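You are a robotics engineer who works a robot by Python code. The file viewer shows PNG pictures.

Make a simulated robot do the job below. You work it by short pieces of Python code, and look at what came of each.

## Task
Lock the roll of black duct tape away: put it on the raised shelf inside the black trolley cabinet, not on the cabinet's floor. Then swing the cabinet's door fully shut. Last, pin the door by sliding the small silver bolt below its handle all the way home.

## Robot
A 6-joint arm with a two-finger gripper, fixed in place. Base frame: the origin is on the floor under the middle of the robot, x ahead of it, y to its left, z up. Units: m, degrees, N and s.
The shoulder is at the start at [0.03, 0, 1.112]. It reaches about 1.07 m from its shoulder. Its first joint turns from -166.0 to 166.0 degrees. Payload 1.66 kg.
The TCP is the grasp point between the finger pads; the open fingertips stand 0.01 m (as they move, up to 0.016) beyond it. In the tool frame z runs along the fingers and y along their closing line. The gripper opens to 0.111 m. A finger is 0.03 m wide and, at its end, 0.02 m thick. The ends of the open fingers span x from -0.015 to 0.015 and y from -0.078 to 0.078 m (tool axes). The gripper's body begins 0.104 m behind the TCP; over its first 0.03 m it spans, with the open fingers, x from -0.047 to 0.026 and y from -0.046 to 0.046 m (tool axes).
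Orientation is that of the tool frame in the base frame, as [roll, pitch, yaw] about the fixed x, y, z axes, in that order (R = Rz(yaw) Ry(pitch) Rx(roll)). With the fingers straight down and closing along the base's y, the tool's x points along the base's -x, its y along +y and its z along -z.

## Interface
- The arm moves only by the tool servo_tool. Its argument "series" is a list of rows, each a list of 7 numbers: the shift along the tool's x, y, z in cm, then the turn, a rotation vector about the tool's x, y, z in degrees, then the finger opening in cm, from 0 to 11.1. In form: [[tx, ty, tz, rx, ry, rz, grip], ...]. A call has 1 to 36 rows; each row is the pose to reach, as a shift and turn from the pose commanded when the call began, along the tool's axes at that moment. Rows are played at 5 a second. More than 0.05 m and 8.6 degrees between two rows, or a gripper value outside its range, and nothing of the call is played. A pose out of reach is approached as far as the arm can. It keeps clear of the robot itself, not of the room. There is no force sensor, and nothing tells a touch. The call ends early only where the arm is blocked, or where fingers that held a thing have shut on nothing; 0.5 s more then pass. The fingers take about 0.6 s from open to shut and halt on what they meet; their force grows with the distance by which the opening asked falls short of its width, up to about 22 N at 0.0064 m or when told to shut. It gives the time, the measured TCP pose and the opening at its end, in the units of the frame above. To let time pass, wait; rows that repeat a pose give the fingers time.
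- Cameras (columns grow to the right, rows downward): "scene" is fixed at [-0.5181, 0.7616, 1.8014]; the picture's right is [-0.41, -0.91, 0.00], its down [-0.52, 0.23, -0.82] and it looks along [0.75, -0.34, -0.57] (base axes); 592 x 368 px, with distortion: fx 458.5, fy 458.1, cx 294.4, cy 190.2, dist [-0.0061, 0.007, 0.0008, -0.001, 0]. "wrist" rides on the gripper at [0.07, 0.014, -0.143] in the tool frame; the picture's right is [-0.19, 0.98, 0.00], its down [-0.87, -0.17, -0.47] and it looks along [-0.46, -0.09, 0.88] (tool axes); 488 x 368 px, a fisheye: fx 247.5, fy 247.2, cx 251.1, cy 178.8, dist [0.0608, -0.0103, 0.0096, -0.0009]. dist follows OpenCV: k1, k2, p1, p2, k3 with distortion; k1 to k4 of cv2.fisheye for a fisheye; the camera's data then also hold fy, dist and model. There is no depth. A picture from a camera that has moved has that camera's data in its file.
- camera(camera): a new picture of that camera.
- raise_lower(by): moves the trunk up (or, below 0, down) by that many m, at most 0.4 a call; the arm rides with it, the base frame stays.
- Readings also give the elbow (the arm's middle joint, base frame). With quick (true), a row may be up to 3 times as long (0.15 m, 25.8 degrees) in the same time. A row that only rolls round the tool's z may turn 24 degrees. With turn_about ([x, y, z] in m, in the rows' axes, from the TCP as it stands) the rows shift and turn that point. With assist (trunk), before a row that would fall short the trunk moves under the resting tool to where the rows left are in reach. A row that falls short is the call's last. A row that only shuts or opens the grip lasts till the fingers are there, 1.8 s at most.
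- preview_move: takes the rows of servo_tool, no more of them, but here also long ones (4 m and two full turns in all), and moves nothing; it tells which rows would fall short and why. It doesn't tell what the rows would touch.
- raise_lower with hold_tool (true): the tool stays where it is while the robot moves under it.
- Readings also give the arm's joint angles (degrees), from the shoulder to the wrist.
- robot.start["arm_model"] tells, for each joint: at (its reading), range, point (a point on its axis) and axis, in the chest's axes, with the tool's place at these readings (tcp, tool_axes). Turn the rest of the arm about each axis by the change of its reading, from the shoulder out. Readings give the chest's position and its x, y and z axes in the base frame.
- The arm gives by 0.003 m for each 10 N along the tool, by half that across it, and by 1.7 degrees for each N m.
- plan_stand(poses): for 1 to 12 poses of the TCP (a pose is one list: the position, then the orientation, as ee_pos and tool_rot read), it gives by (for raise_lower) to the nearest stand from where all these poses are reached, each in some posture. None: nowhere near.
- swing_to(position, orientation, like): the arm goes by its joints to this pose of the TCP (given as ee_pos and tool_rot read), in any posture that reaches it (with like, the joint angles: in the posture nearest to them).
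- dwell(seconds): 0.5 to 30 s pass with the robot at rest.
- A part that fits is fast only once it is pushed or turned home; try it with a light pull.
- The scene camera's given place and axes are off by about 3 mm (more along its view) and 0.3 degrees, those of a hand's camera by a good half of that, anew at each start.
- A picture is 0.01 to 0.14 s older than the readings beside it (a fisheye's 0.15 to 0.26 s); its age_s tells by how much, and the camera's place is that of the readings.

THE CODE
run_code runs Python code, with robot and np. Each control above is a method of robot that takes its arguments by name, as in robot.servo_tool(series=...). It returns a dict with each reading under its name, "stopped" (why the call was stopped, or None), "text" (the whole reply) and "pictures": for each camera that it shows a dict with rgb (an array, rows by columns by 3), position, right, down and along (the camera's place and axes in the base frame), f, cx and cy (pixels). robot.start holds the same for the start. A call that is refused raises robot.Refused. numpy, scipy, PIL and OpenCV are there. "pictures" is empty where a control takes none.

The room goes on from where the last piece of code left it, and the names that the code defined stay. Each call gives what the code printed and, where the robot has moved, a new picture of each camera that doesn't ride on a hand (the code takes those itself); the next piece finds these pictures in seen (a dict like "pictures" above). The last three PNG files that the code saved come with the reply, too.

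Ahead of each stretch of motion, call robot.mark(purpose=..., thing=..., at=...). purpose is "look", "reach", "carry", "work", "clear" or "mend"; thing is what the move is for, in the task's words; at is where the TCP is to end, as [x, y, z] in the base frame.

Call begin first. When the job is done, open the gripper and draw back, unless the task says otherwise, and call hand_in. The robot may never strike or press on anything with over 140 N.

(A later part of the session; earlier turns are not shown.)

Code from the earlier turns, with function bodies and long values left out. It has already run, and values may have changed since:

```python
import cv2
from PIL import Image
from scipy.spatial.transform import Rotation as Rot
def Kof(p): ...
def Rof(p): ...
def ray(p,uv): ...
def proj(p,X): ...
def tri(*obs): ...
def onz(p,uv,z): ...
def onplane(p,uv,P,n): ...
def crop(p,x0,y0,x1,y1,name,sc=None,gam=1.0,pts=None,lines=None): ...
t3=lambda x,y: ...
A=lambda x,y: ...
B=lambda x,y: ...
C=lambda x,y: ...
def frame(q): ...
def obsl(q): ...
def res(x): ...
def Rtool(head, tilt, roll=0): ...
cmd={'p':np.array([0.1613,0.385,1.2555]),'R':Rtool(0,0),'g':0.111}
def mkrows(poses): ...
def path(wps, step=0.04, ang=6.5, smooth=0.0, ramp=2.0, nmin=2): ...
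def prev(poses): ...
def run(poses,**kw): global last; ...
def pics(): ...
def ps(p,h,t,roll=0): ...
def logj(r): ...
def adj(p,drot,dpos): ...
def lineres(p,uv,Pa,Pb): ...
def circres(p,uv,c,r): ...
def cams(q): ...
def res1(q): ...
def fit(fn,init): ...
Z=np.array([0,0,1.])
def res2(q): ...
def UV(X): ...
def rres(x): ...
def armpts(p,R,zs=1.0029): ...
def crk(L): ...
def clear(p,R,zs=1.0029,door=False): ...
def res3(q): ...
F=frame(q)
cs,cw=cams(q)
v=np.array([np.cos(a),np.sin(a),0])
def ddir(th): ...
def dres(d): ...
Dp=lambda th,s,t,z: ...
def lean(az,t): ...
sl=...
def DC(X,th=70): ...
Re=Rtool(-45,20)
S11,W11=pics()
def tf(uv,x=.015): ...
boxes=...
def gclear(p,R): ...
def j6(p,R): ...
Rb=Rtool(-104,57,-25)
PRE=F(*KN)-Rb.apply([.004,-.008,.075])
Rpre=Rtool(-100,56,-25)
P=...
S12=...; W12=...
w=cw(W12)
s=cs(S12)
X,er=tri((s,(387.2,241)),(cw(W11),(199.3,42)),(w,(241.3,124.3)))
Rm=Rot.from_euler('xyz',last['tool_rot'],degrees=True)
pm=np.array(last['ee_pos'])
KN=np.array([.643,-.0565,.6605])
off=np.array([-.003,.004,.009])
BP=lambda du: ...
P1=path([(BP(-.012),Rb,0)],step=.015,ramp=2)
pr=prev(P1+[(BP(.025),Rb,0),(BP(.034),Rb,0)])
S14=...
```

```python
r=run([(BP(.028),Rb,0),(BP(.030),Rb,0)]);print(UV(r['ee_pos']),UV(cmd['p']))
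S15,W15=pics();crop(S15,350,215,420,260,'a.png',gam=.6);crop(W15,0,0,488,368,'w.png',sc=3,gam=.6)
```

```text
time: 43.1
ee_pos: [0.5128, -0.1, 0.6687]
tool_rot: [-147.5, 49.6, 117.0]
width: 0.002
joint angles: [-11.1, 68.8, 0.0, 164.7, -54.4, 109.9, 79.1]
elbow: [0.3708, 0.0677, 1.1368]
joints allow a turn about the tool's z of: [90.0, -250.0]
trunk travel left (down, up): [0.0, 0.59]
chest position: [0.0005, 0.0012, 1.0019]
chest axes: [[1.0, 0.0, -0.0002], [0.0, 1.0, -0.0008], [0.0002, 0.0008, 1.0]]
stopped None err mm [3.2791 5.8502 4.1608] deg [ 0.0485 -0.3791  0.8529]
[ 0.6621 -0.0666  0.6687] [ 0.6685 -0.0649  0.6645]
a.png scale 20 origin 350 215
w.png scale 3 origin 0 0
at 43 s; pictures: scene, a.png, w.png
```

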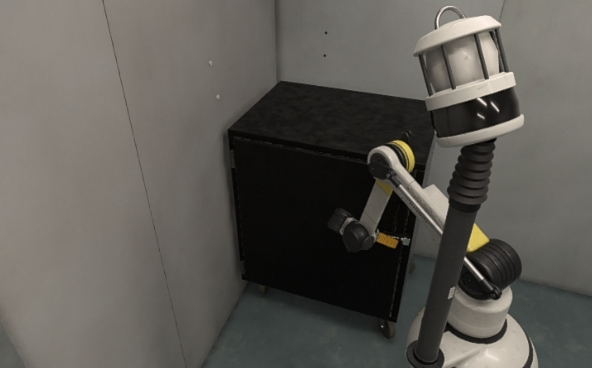

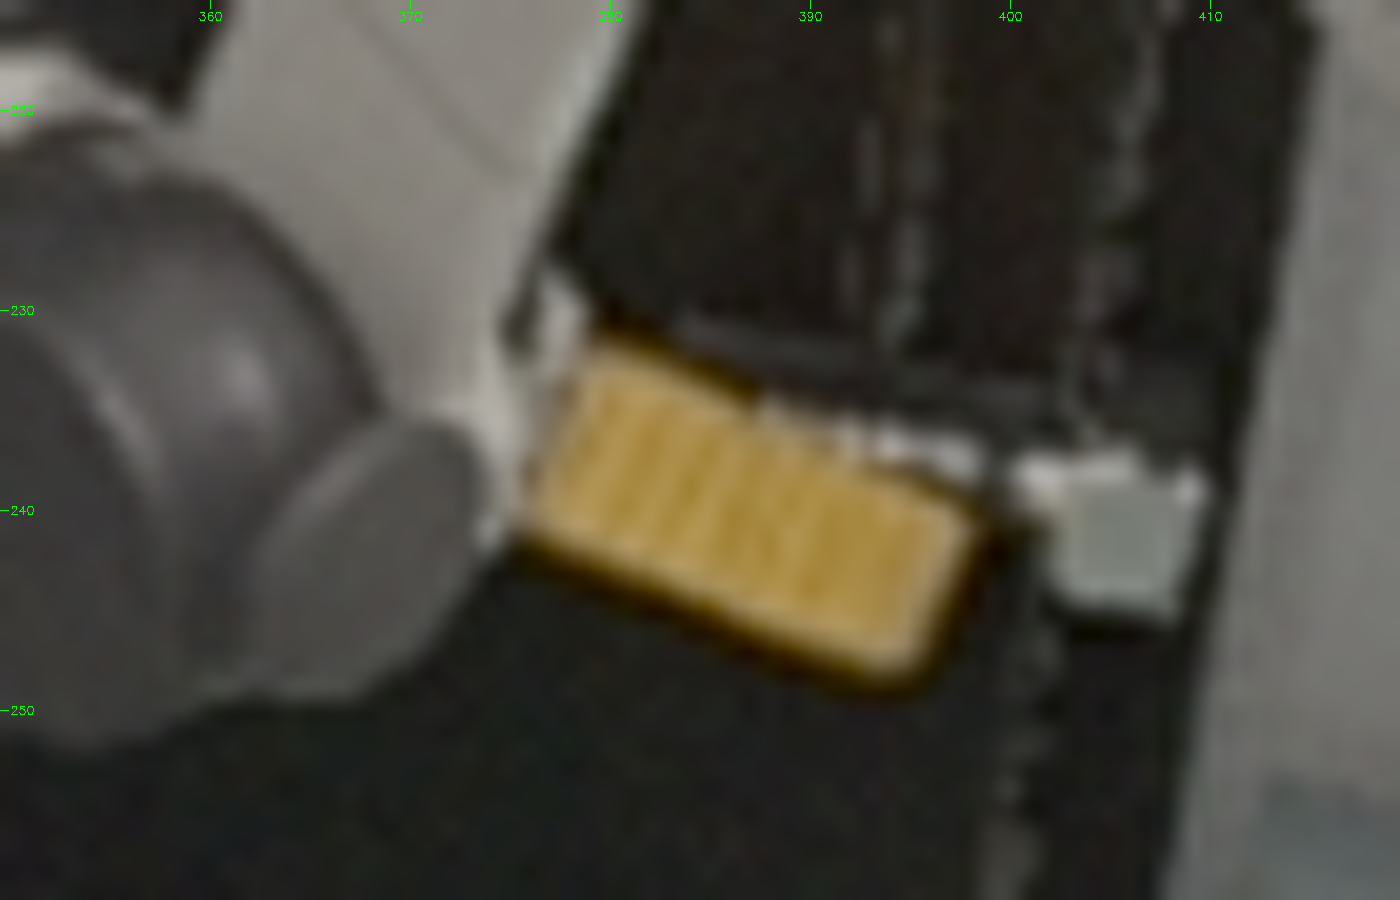

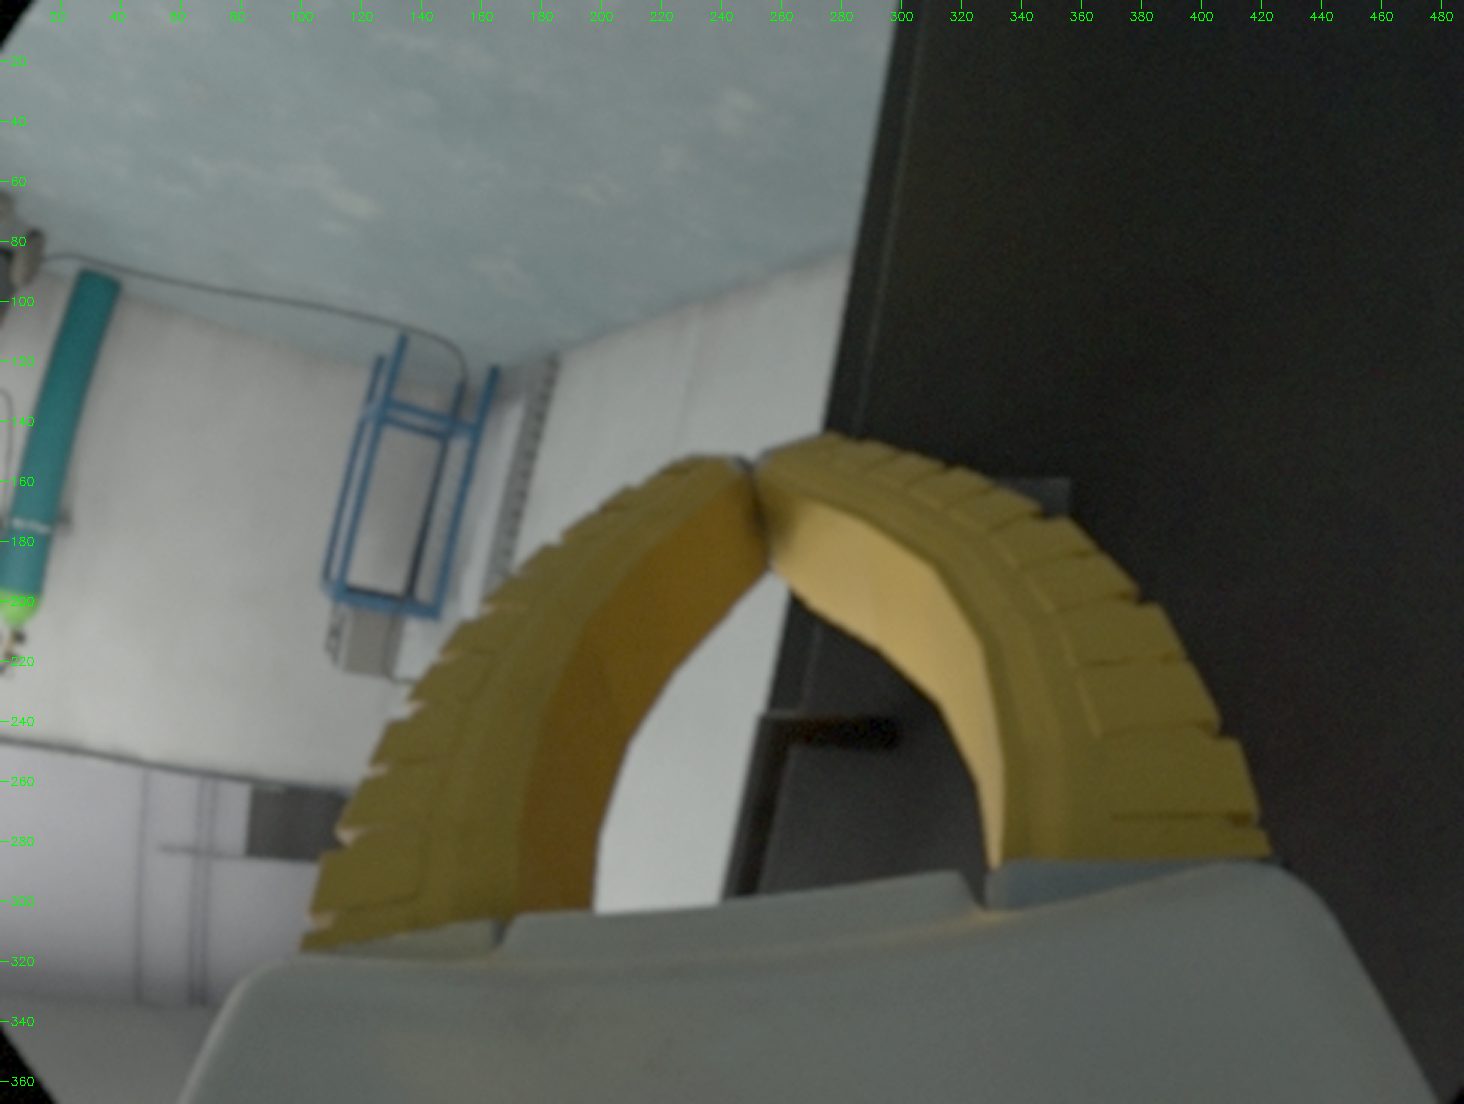

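```python
FIN=F(.52,-.19,.80)
robot.mark(purpose='clear',thing='small silver bolt',at=FIN.tolist())
P=path([(BP(.016)-.006*v,Rb,0),(BP(-.005)-.016*v+.008*Z,Rb,0),(PRE,Rpre,0)],step=.015,smooth=.008)
r=run(P);print(UV(r['ee_pos']))
S16,W16=pics();crop(S16,350,215,420,260,'a.png',gam=.6);crop(W16,200,100,305,170,'w.png',gam=.6)
```

```text
time: 45.3
ee_pos: [0.554, -0.0333, 0.7088]
tool_rot: [-148.2, 48.7, 119.5]
width: 0.0
joint angles: [-16.9, 64.8, 0.0, 154.7, -52.8, 112.0, 81.1]
elbow: [0.3537, 0.0977, 1.1595]
joints allow a turn about the tool's z of: [90.0, -250.0]
trunk travel left (down, up): [0.0, 0.59]
chest position: [0.0003, -0.0005, 1.0029]
chest axes: [[1.0, 0.0, 0.0001], [0.0, 1.0, -0.0001], [-0.0001, 0.0001, 1.0]]
stopped None err mm [-2.2295  0.5063  0.7472] deg [ 0.0955 -0.1503 -0.122 ]
[ 0.5857 -0.0844  0.7088]
a.png scale 20 origin 350 215
w.png scale 13 origin 200 100
at 45 s; pictures: scene, a.png, w.png
```

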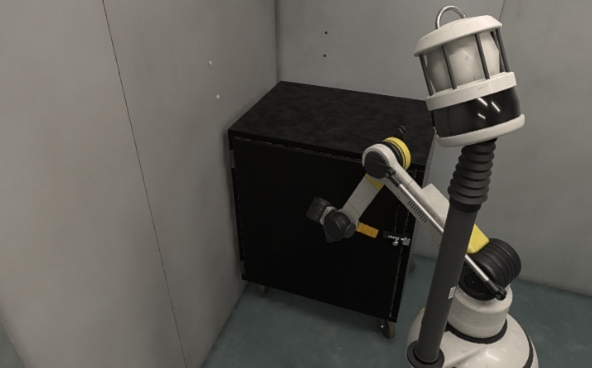

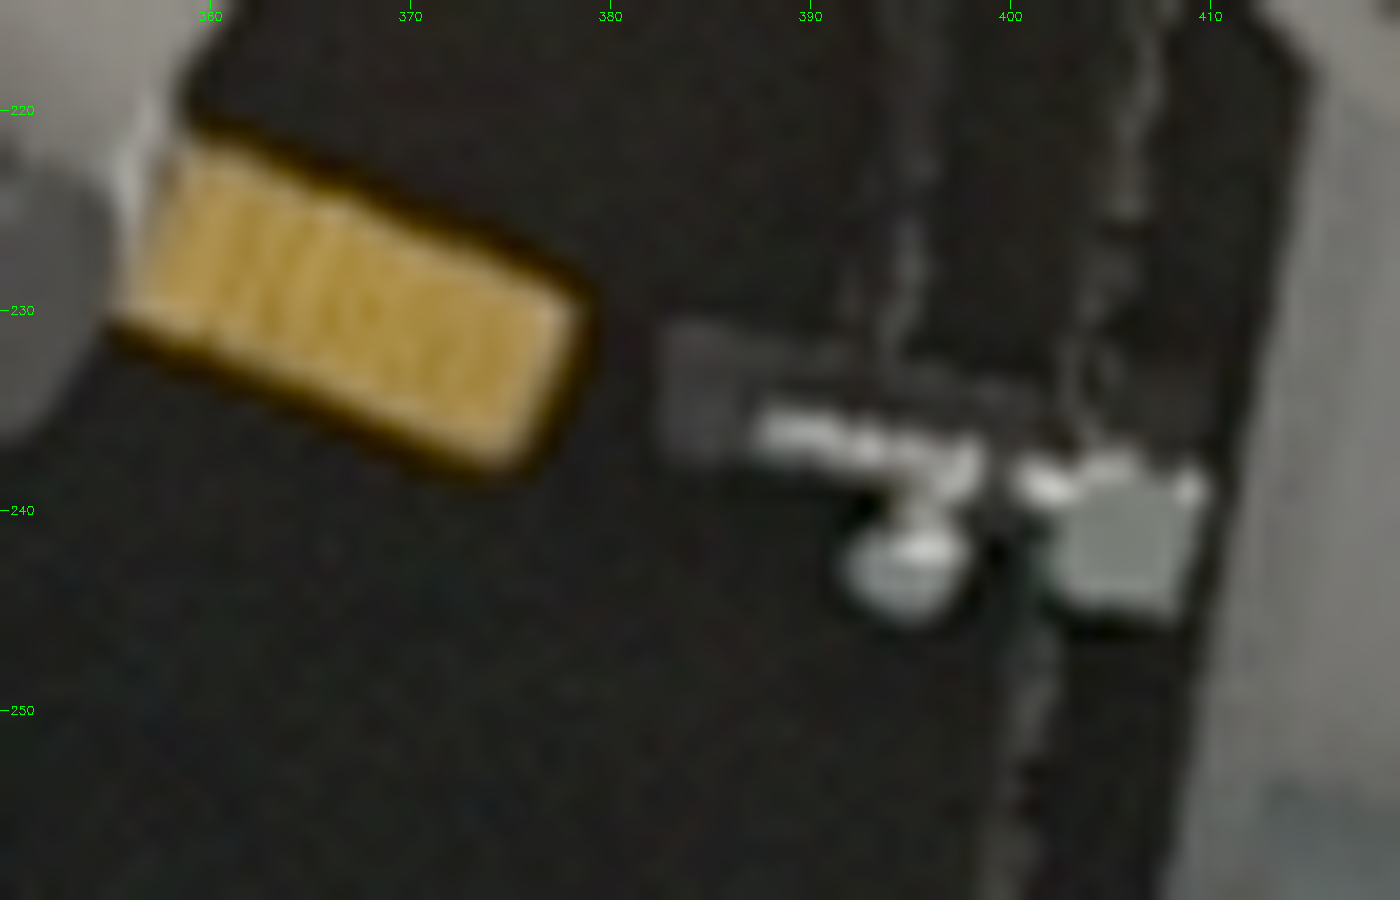

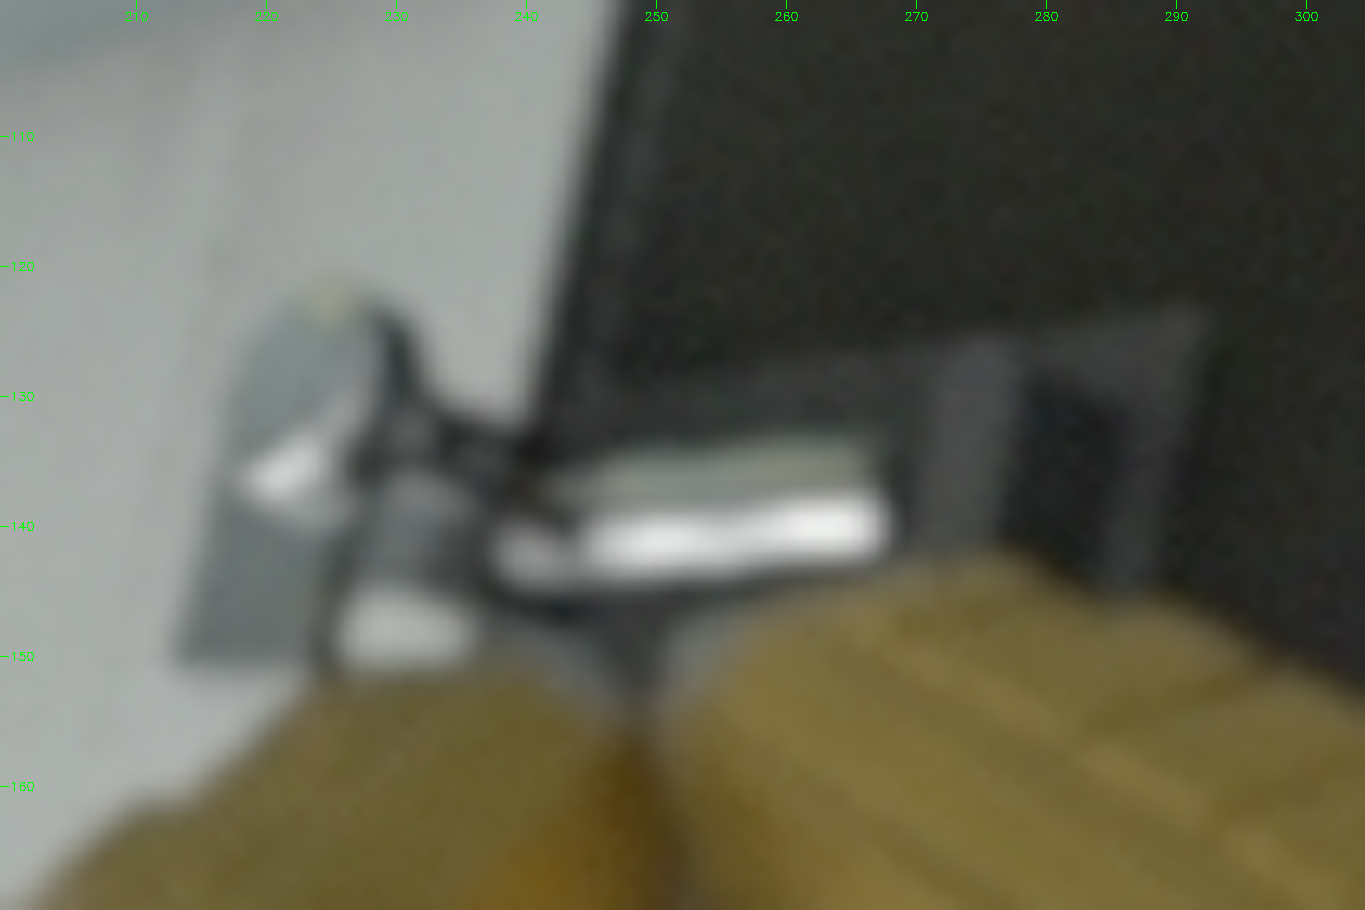

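```python
pl=lambda p,uv,V:UV(onplane(p,uv,F(0,V,0),v))
print('knob scene',pl(cs(S12),(387.2,241),-.057),pl(cs(S16),(394.8,242.8),-.057))
print('rear wrist',pl(cw(W12),(290,135),-.029),pl(cw(W16),(267.5,138),-.029))
print('stem/guide',pl(cw(W16),(243,140),-.033),pl(cw(W16),(237,141),-.033),pl(cw(W12),(262,136),-.033))
for S in(S12,S14,S15,S16): print(S['rgb'][235,384:394].mean(1).round(0),S['rgb'][240,406:414].mean(1).round(0))
im=np.concatenate([cv2.resize(S['rgb'][225:252,375:418],None,fx=10,fy=10,interpolation=cv2.INTER_CUBIC) for S in(S12,S14,S15,S16)],0)
Image.fromarray((255*(im/255)**.6).astype(np.uint8)).save('a.png')
Rf=Rtool(-80,40,-10)
P=path([(F(.555,-.13,.745),sl(Rpre,Rf,.4),.03),(FIN,Rf,.111)],step=.03,smooth=.02)
for p,R,g in P: print(UV(p),round(g,3),clear(p,R,door=True),min(gclear(p,R).values()))
pr=prev(P)
```

```text
knob scene [ 0.6408 -0.057   0.6653] [ 0.6694 -0.057   0.6651]
rear wrist [ 0.6062 -0.029   0.6625] [ 0.6321 -0.029   0.6646]
stem/guide [ 0.6642 -0.033   0.6657] [ 0.6742 -0.033   0.6661] [ 0.6384 -0.033   0.6624]
[ 23.  38. 109. 140. 130.  54.  56.  44.  34.  16.] [75. 76. 76. 69. 22. 21. 56. 60.]
[93. 71. 37. 28. 84. 58. 36. 32. 28. 12.] [74. 75. 74. 68. 22. 21. 57. 61.]
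[91. 88. 69. 40. 62. 39. 29. 18. 22. 12.] [74. 75. 75. 71. 23. 20. 59. 61.]
[24. 27. 24. 18. 42. 45. 37. 34. 15. 18.] [76. 76. 75. 72. 23. 19. 58. 60.]
[ 0.5816 -0.087   0.7116] 0.003 ({'rod': 0.157, 'fore': 0.159, 'wrist': 0.129}, array([-17.,  64., 155., -52., 112.])) 0.0434
[ 0.5731 -0.1008  0.7223] 0.012 ({'rod': 0.17, 'fore': 0.173, 'wrist': 0.145}, array([-19.,  61., 154., -50., 111.])) 0.0574
[ 0.5617 -0.1192  0.7367] 0.023 ({'rod': 0.187, 'fore': 0.19, 'wrist': 0.166}, array([-21.,  58., 154., -48., 110.])) 0.076
[ 0.5508 -0.1373  0.7518] 0.04 ({'rod': 0.204, 'fore': 0.208, 'wrist': 0.187}, array([-23.,  54., 153., -45., 108.])) 0.0943
[ 0.5405 -0.1549  0.7678] 0.064 ({'rod': 0.222, 'fore': 0.224, 'wrist': 0.206}, array([-24.,  49., 152., -43., 106.])) 0.1122
[ 0.5302 -0.1724  0.7839] 0.087 ({'rod': 0.242, 'fore': 0.24, 'wrist': 0.226}, array([-26.,  45., 150., -41., 104.])) 0.13
[ 0.5226 -0.1856  0.796 ] 0.105 ({'rod': 0.257, 'fore': 0.252, 'wrist': 0.24}, array([-27.,  42., 149., -39., 102.])) 0.1435
[ 0.52 -0.19  0.8 ] 0.111 ({'rod': 0.263, 'fore': 0.256, 'wrist': 0.244}, array([-28.,  41., 148., -39., 101.])) 0.1479
8 rows: every row is in reach
at 45 s; pictures: scene, a.png
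```

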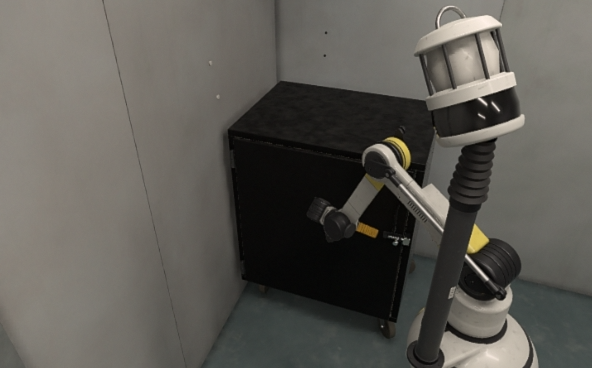

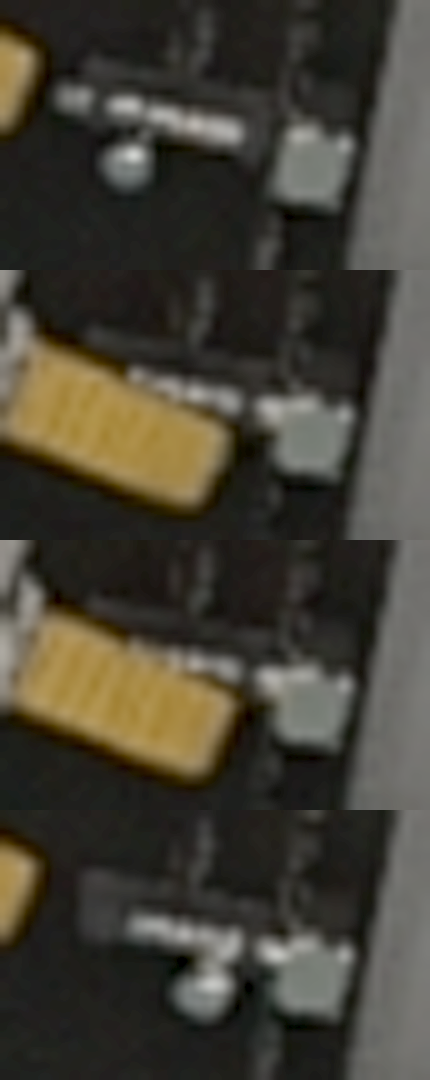

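```python
r=run(P);S17,W17=pics();crop(S17,210,70,450,350,'a.png',gam=.6);crop(W17,0,0,488,368,'w.png',sc=3,gam=.6)
c=proj(cw(W17),F(.67,-.03,.662))[0].astype(int);crop(W17,max(0,c[0]-55),max(0,c[1]-35),c[0]+55,c[1]+35,'b.png',gam=.6)
```

```text
time: 47.3
ee_pos: [0.5235, 0.0892, 0.8019]
tool_rot: [-171.8, 39.4, 113.0]
width: 0.1108
joint angles: [-28.1, 40.8, 0.0, 148.1, -38.8, 101.3, 93.9]
elbow: [0.2481, 0.1148, 1.2845]
joints allow a turn about the tool's z of: [70.0, -260.0]
trunk travel left (down, up): [0.0, 0.59]
chest position: [0.0004, -0.0006, 1.0029]
chest axes: [[1.0, 0.0, 0.0], [0.0, 1.0, 0.0], [0.0, 0.0, 1.0]]
stopped None err mm [-1.7764  1.4611  1.9   ] deg [-0.0893 -0.1136  0.0946]
a.png scale 3 origin 210 70
w.png scale 3 origin 0 0
b.png scale 12 origin 179 112
at 47 s; pictures: scene, a.png, w.png, b.png
```

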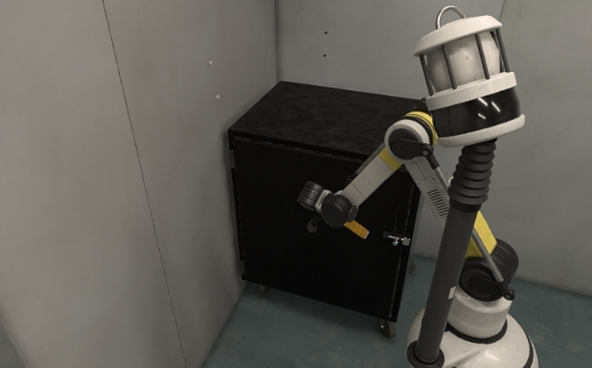

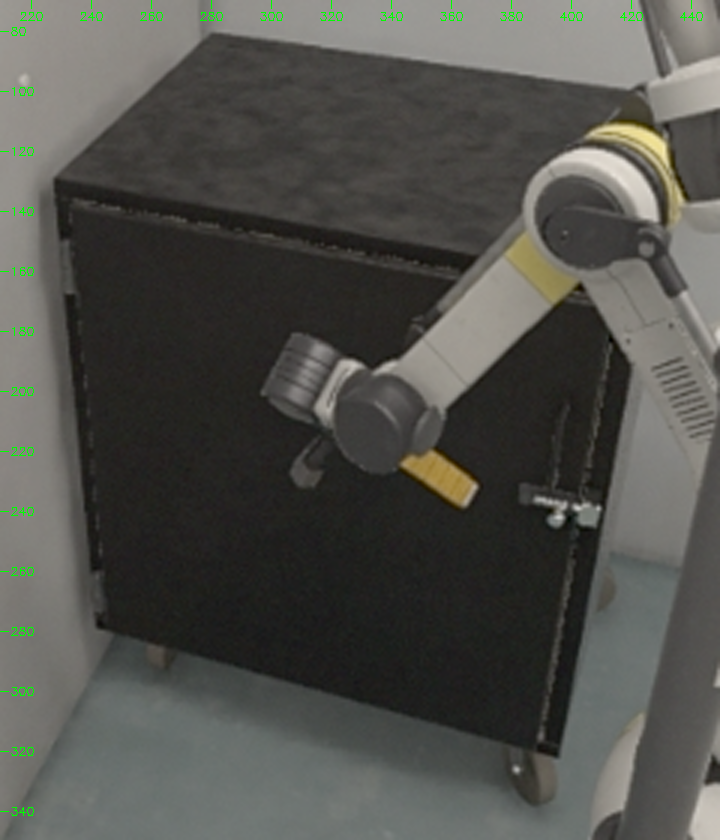

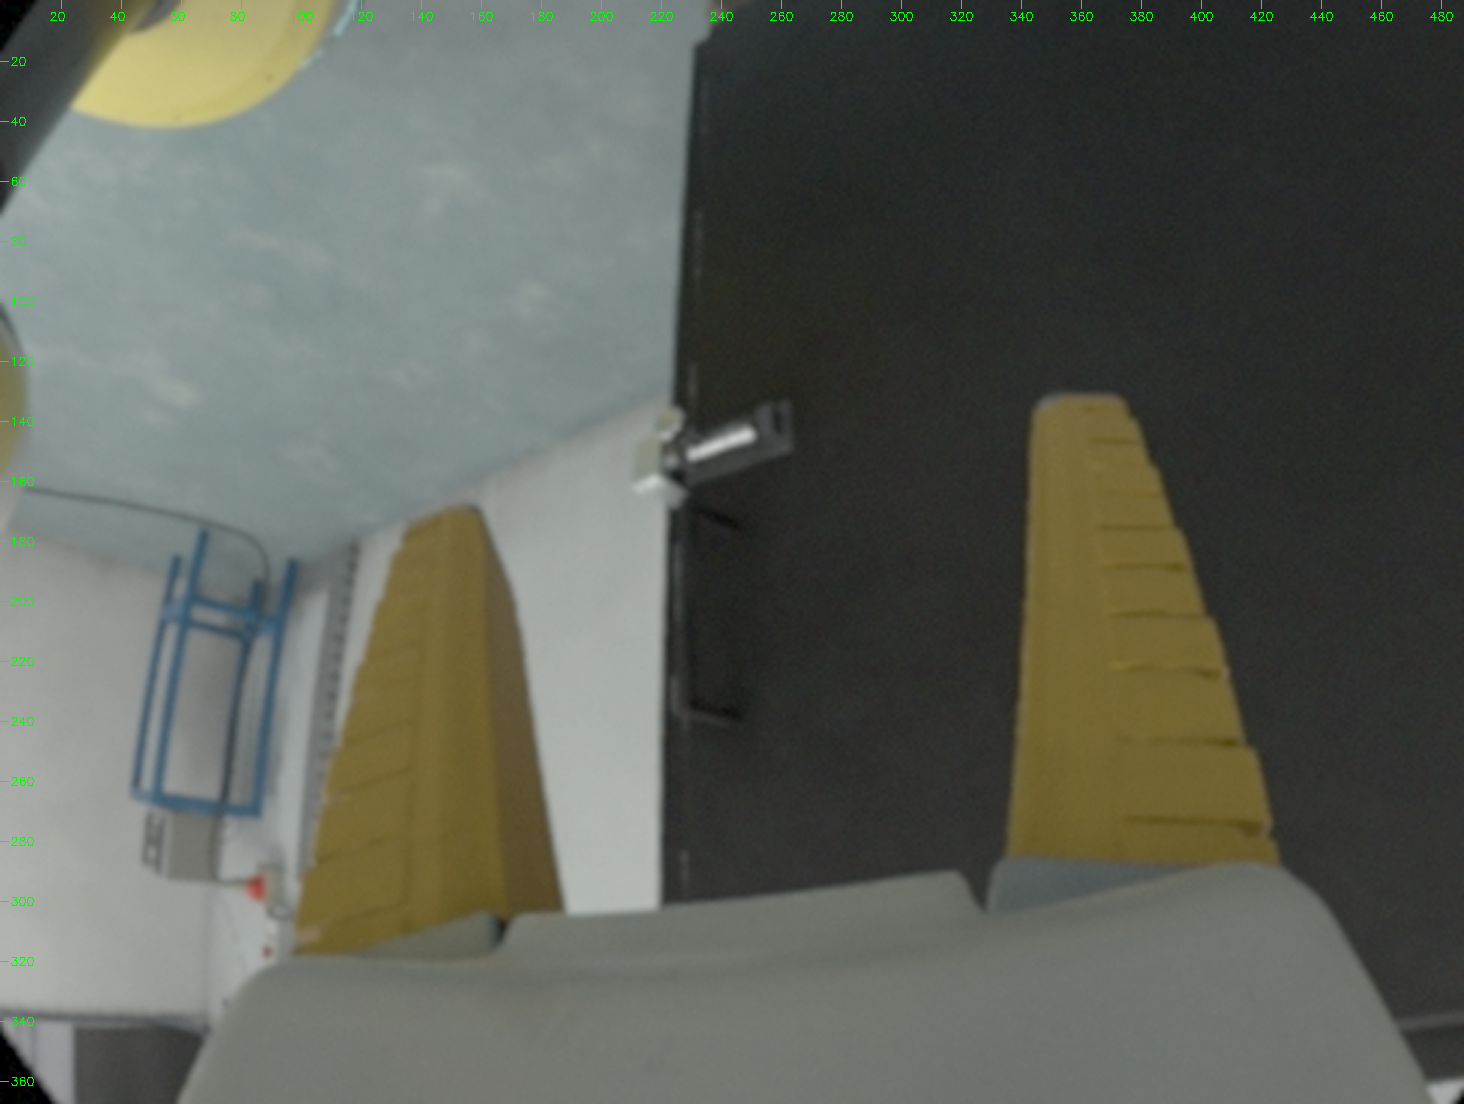

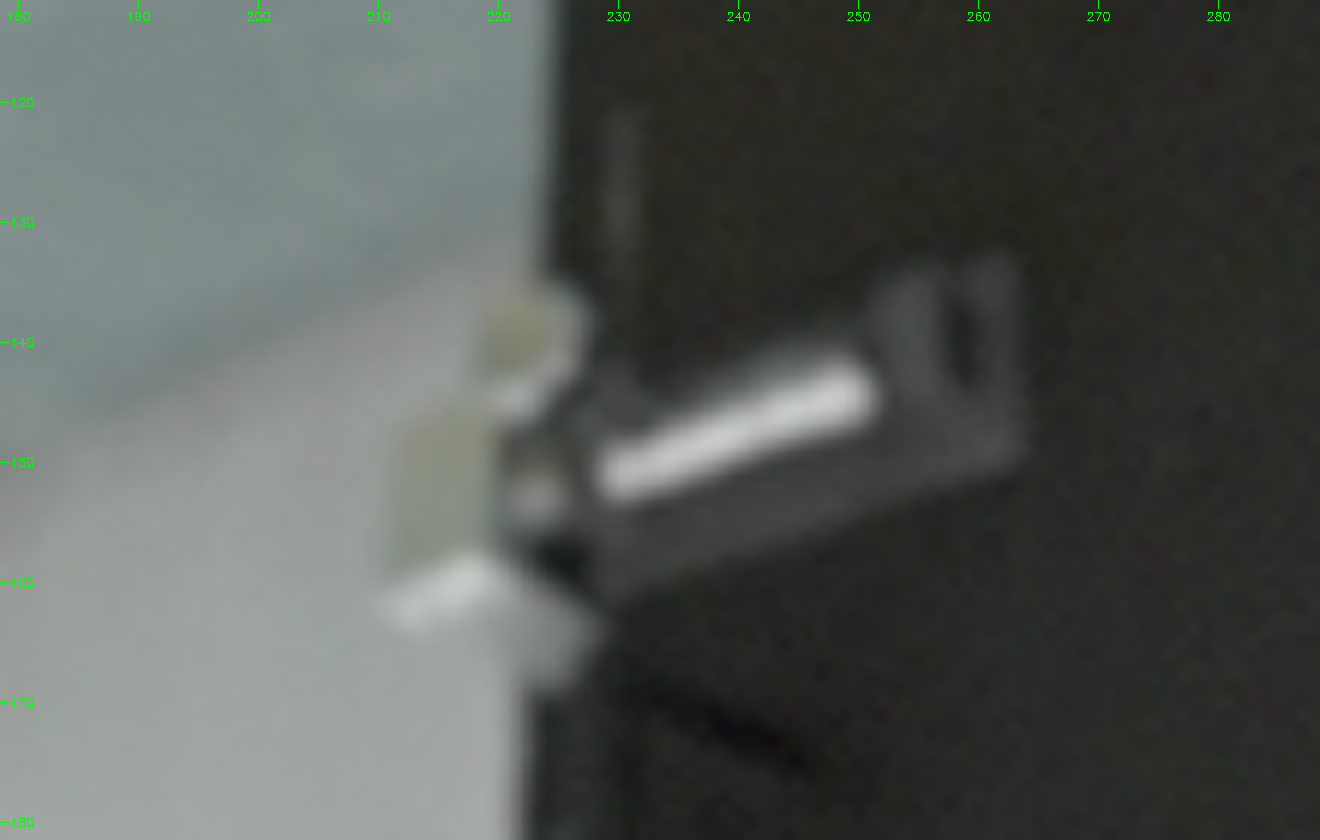

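Request:
hand_in()

```text
Handed in.
```

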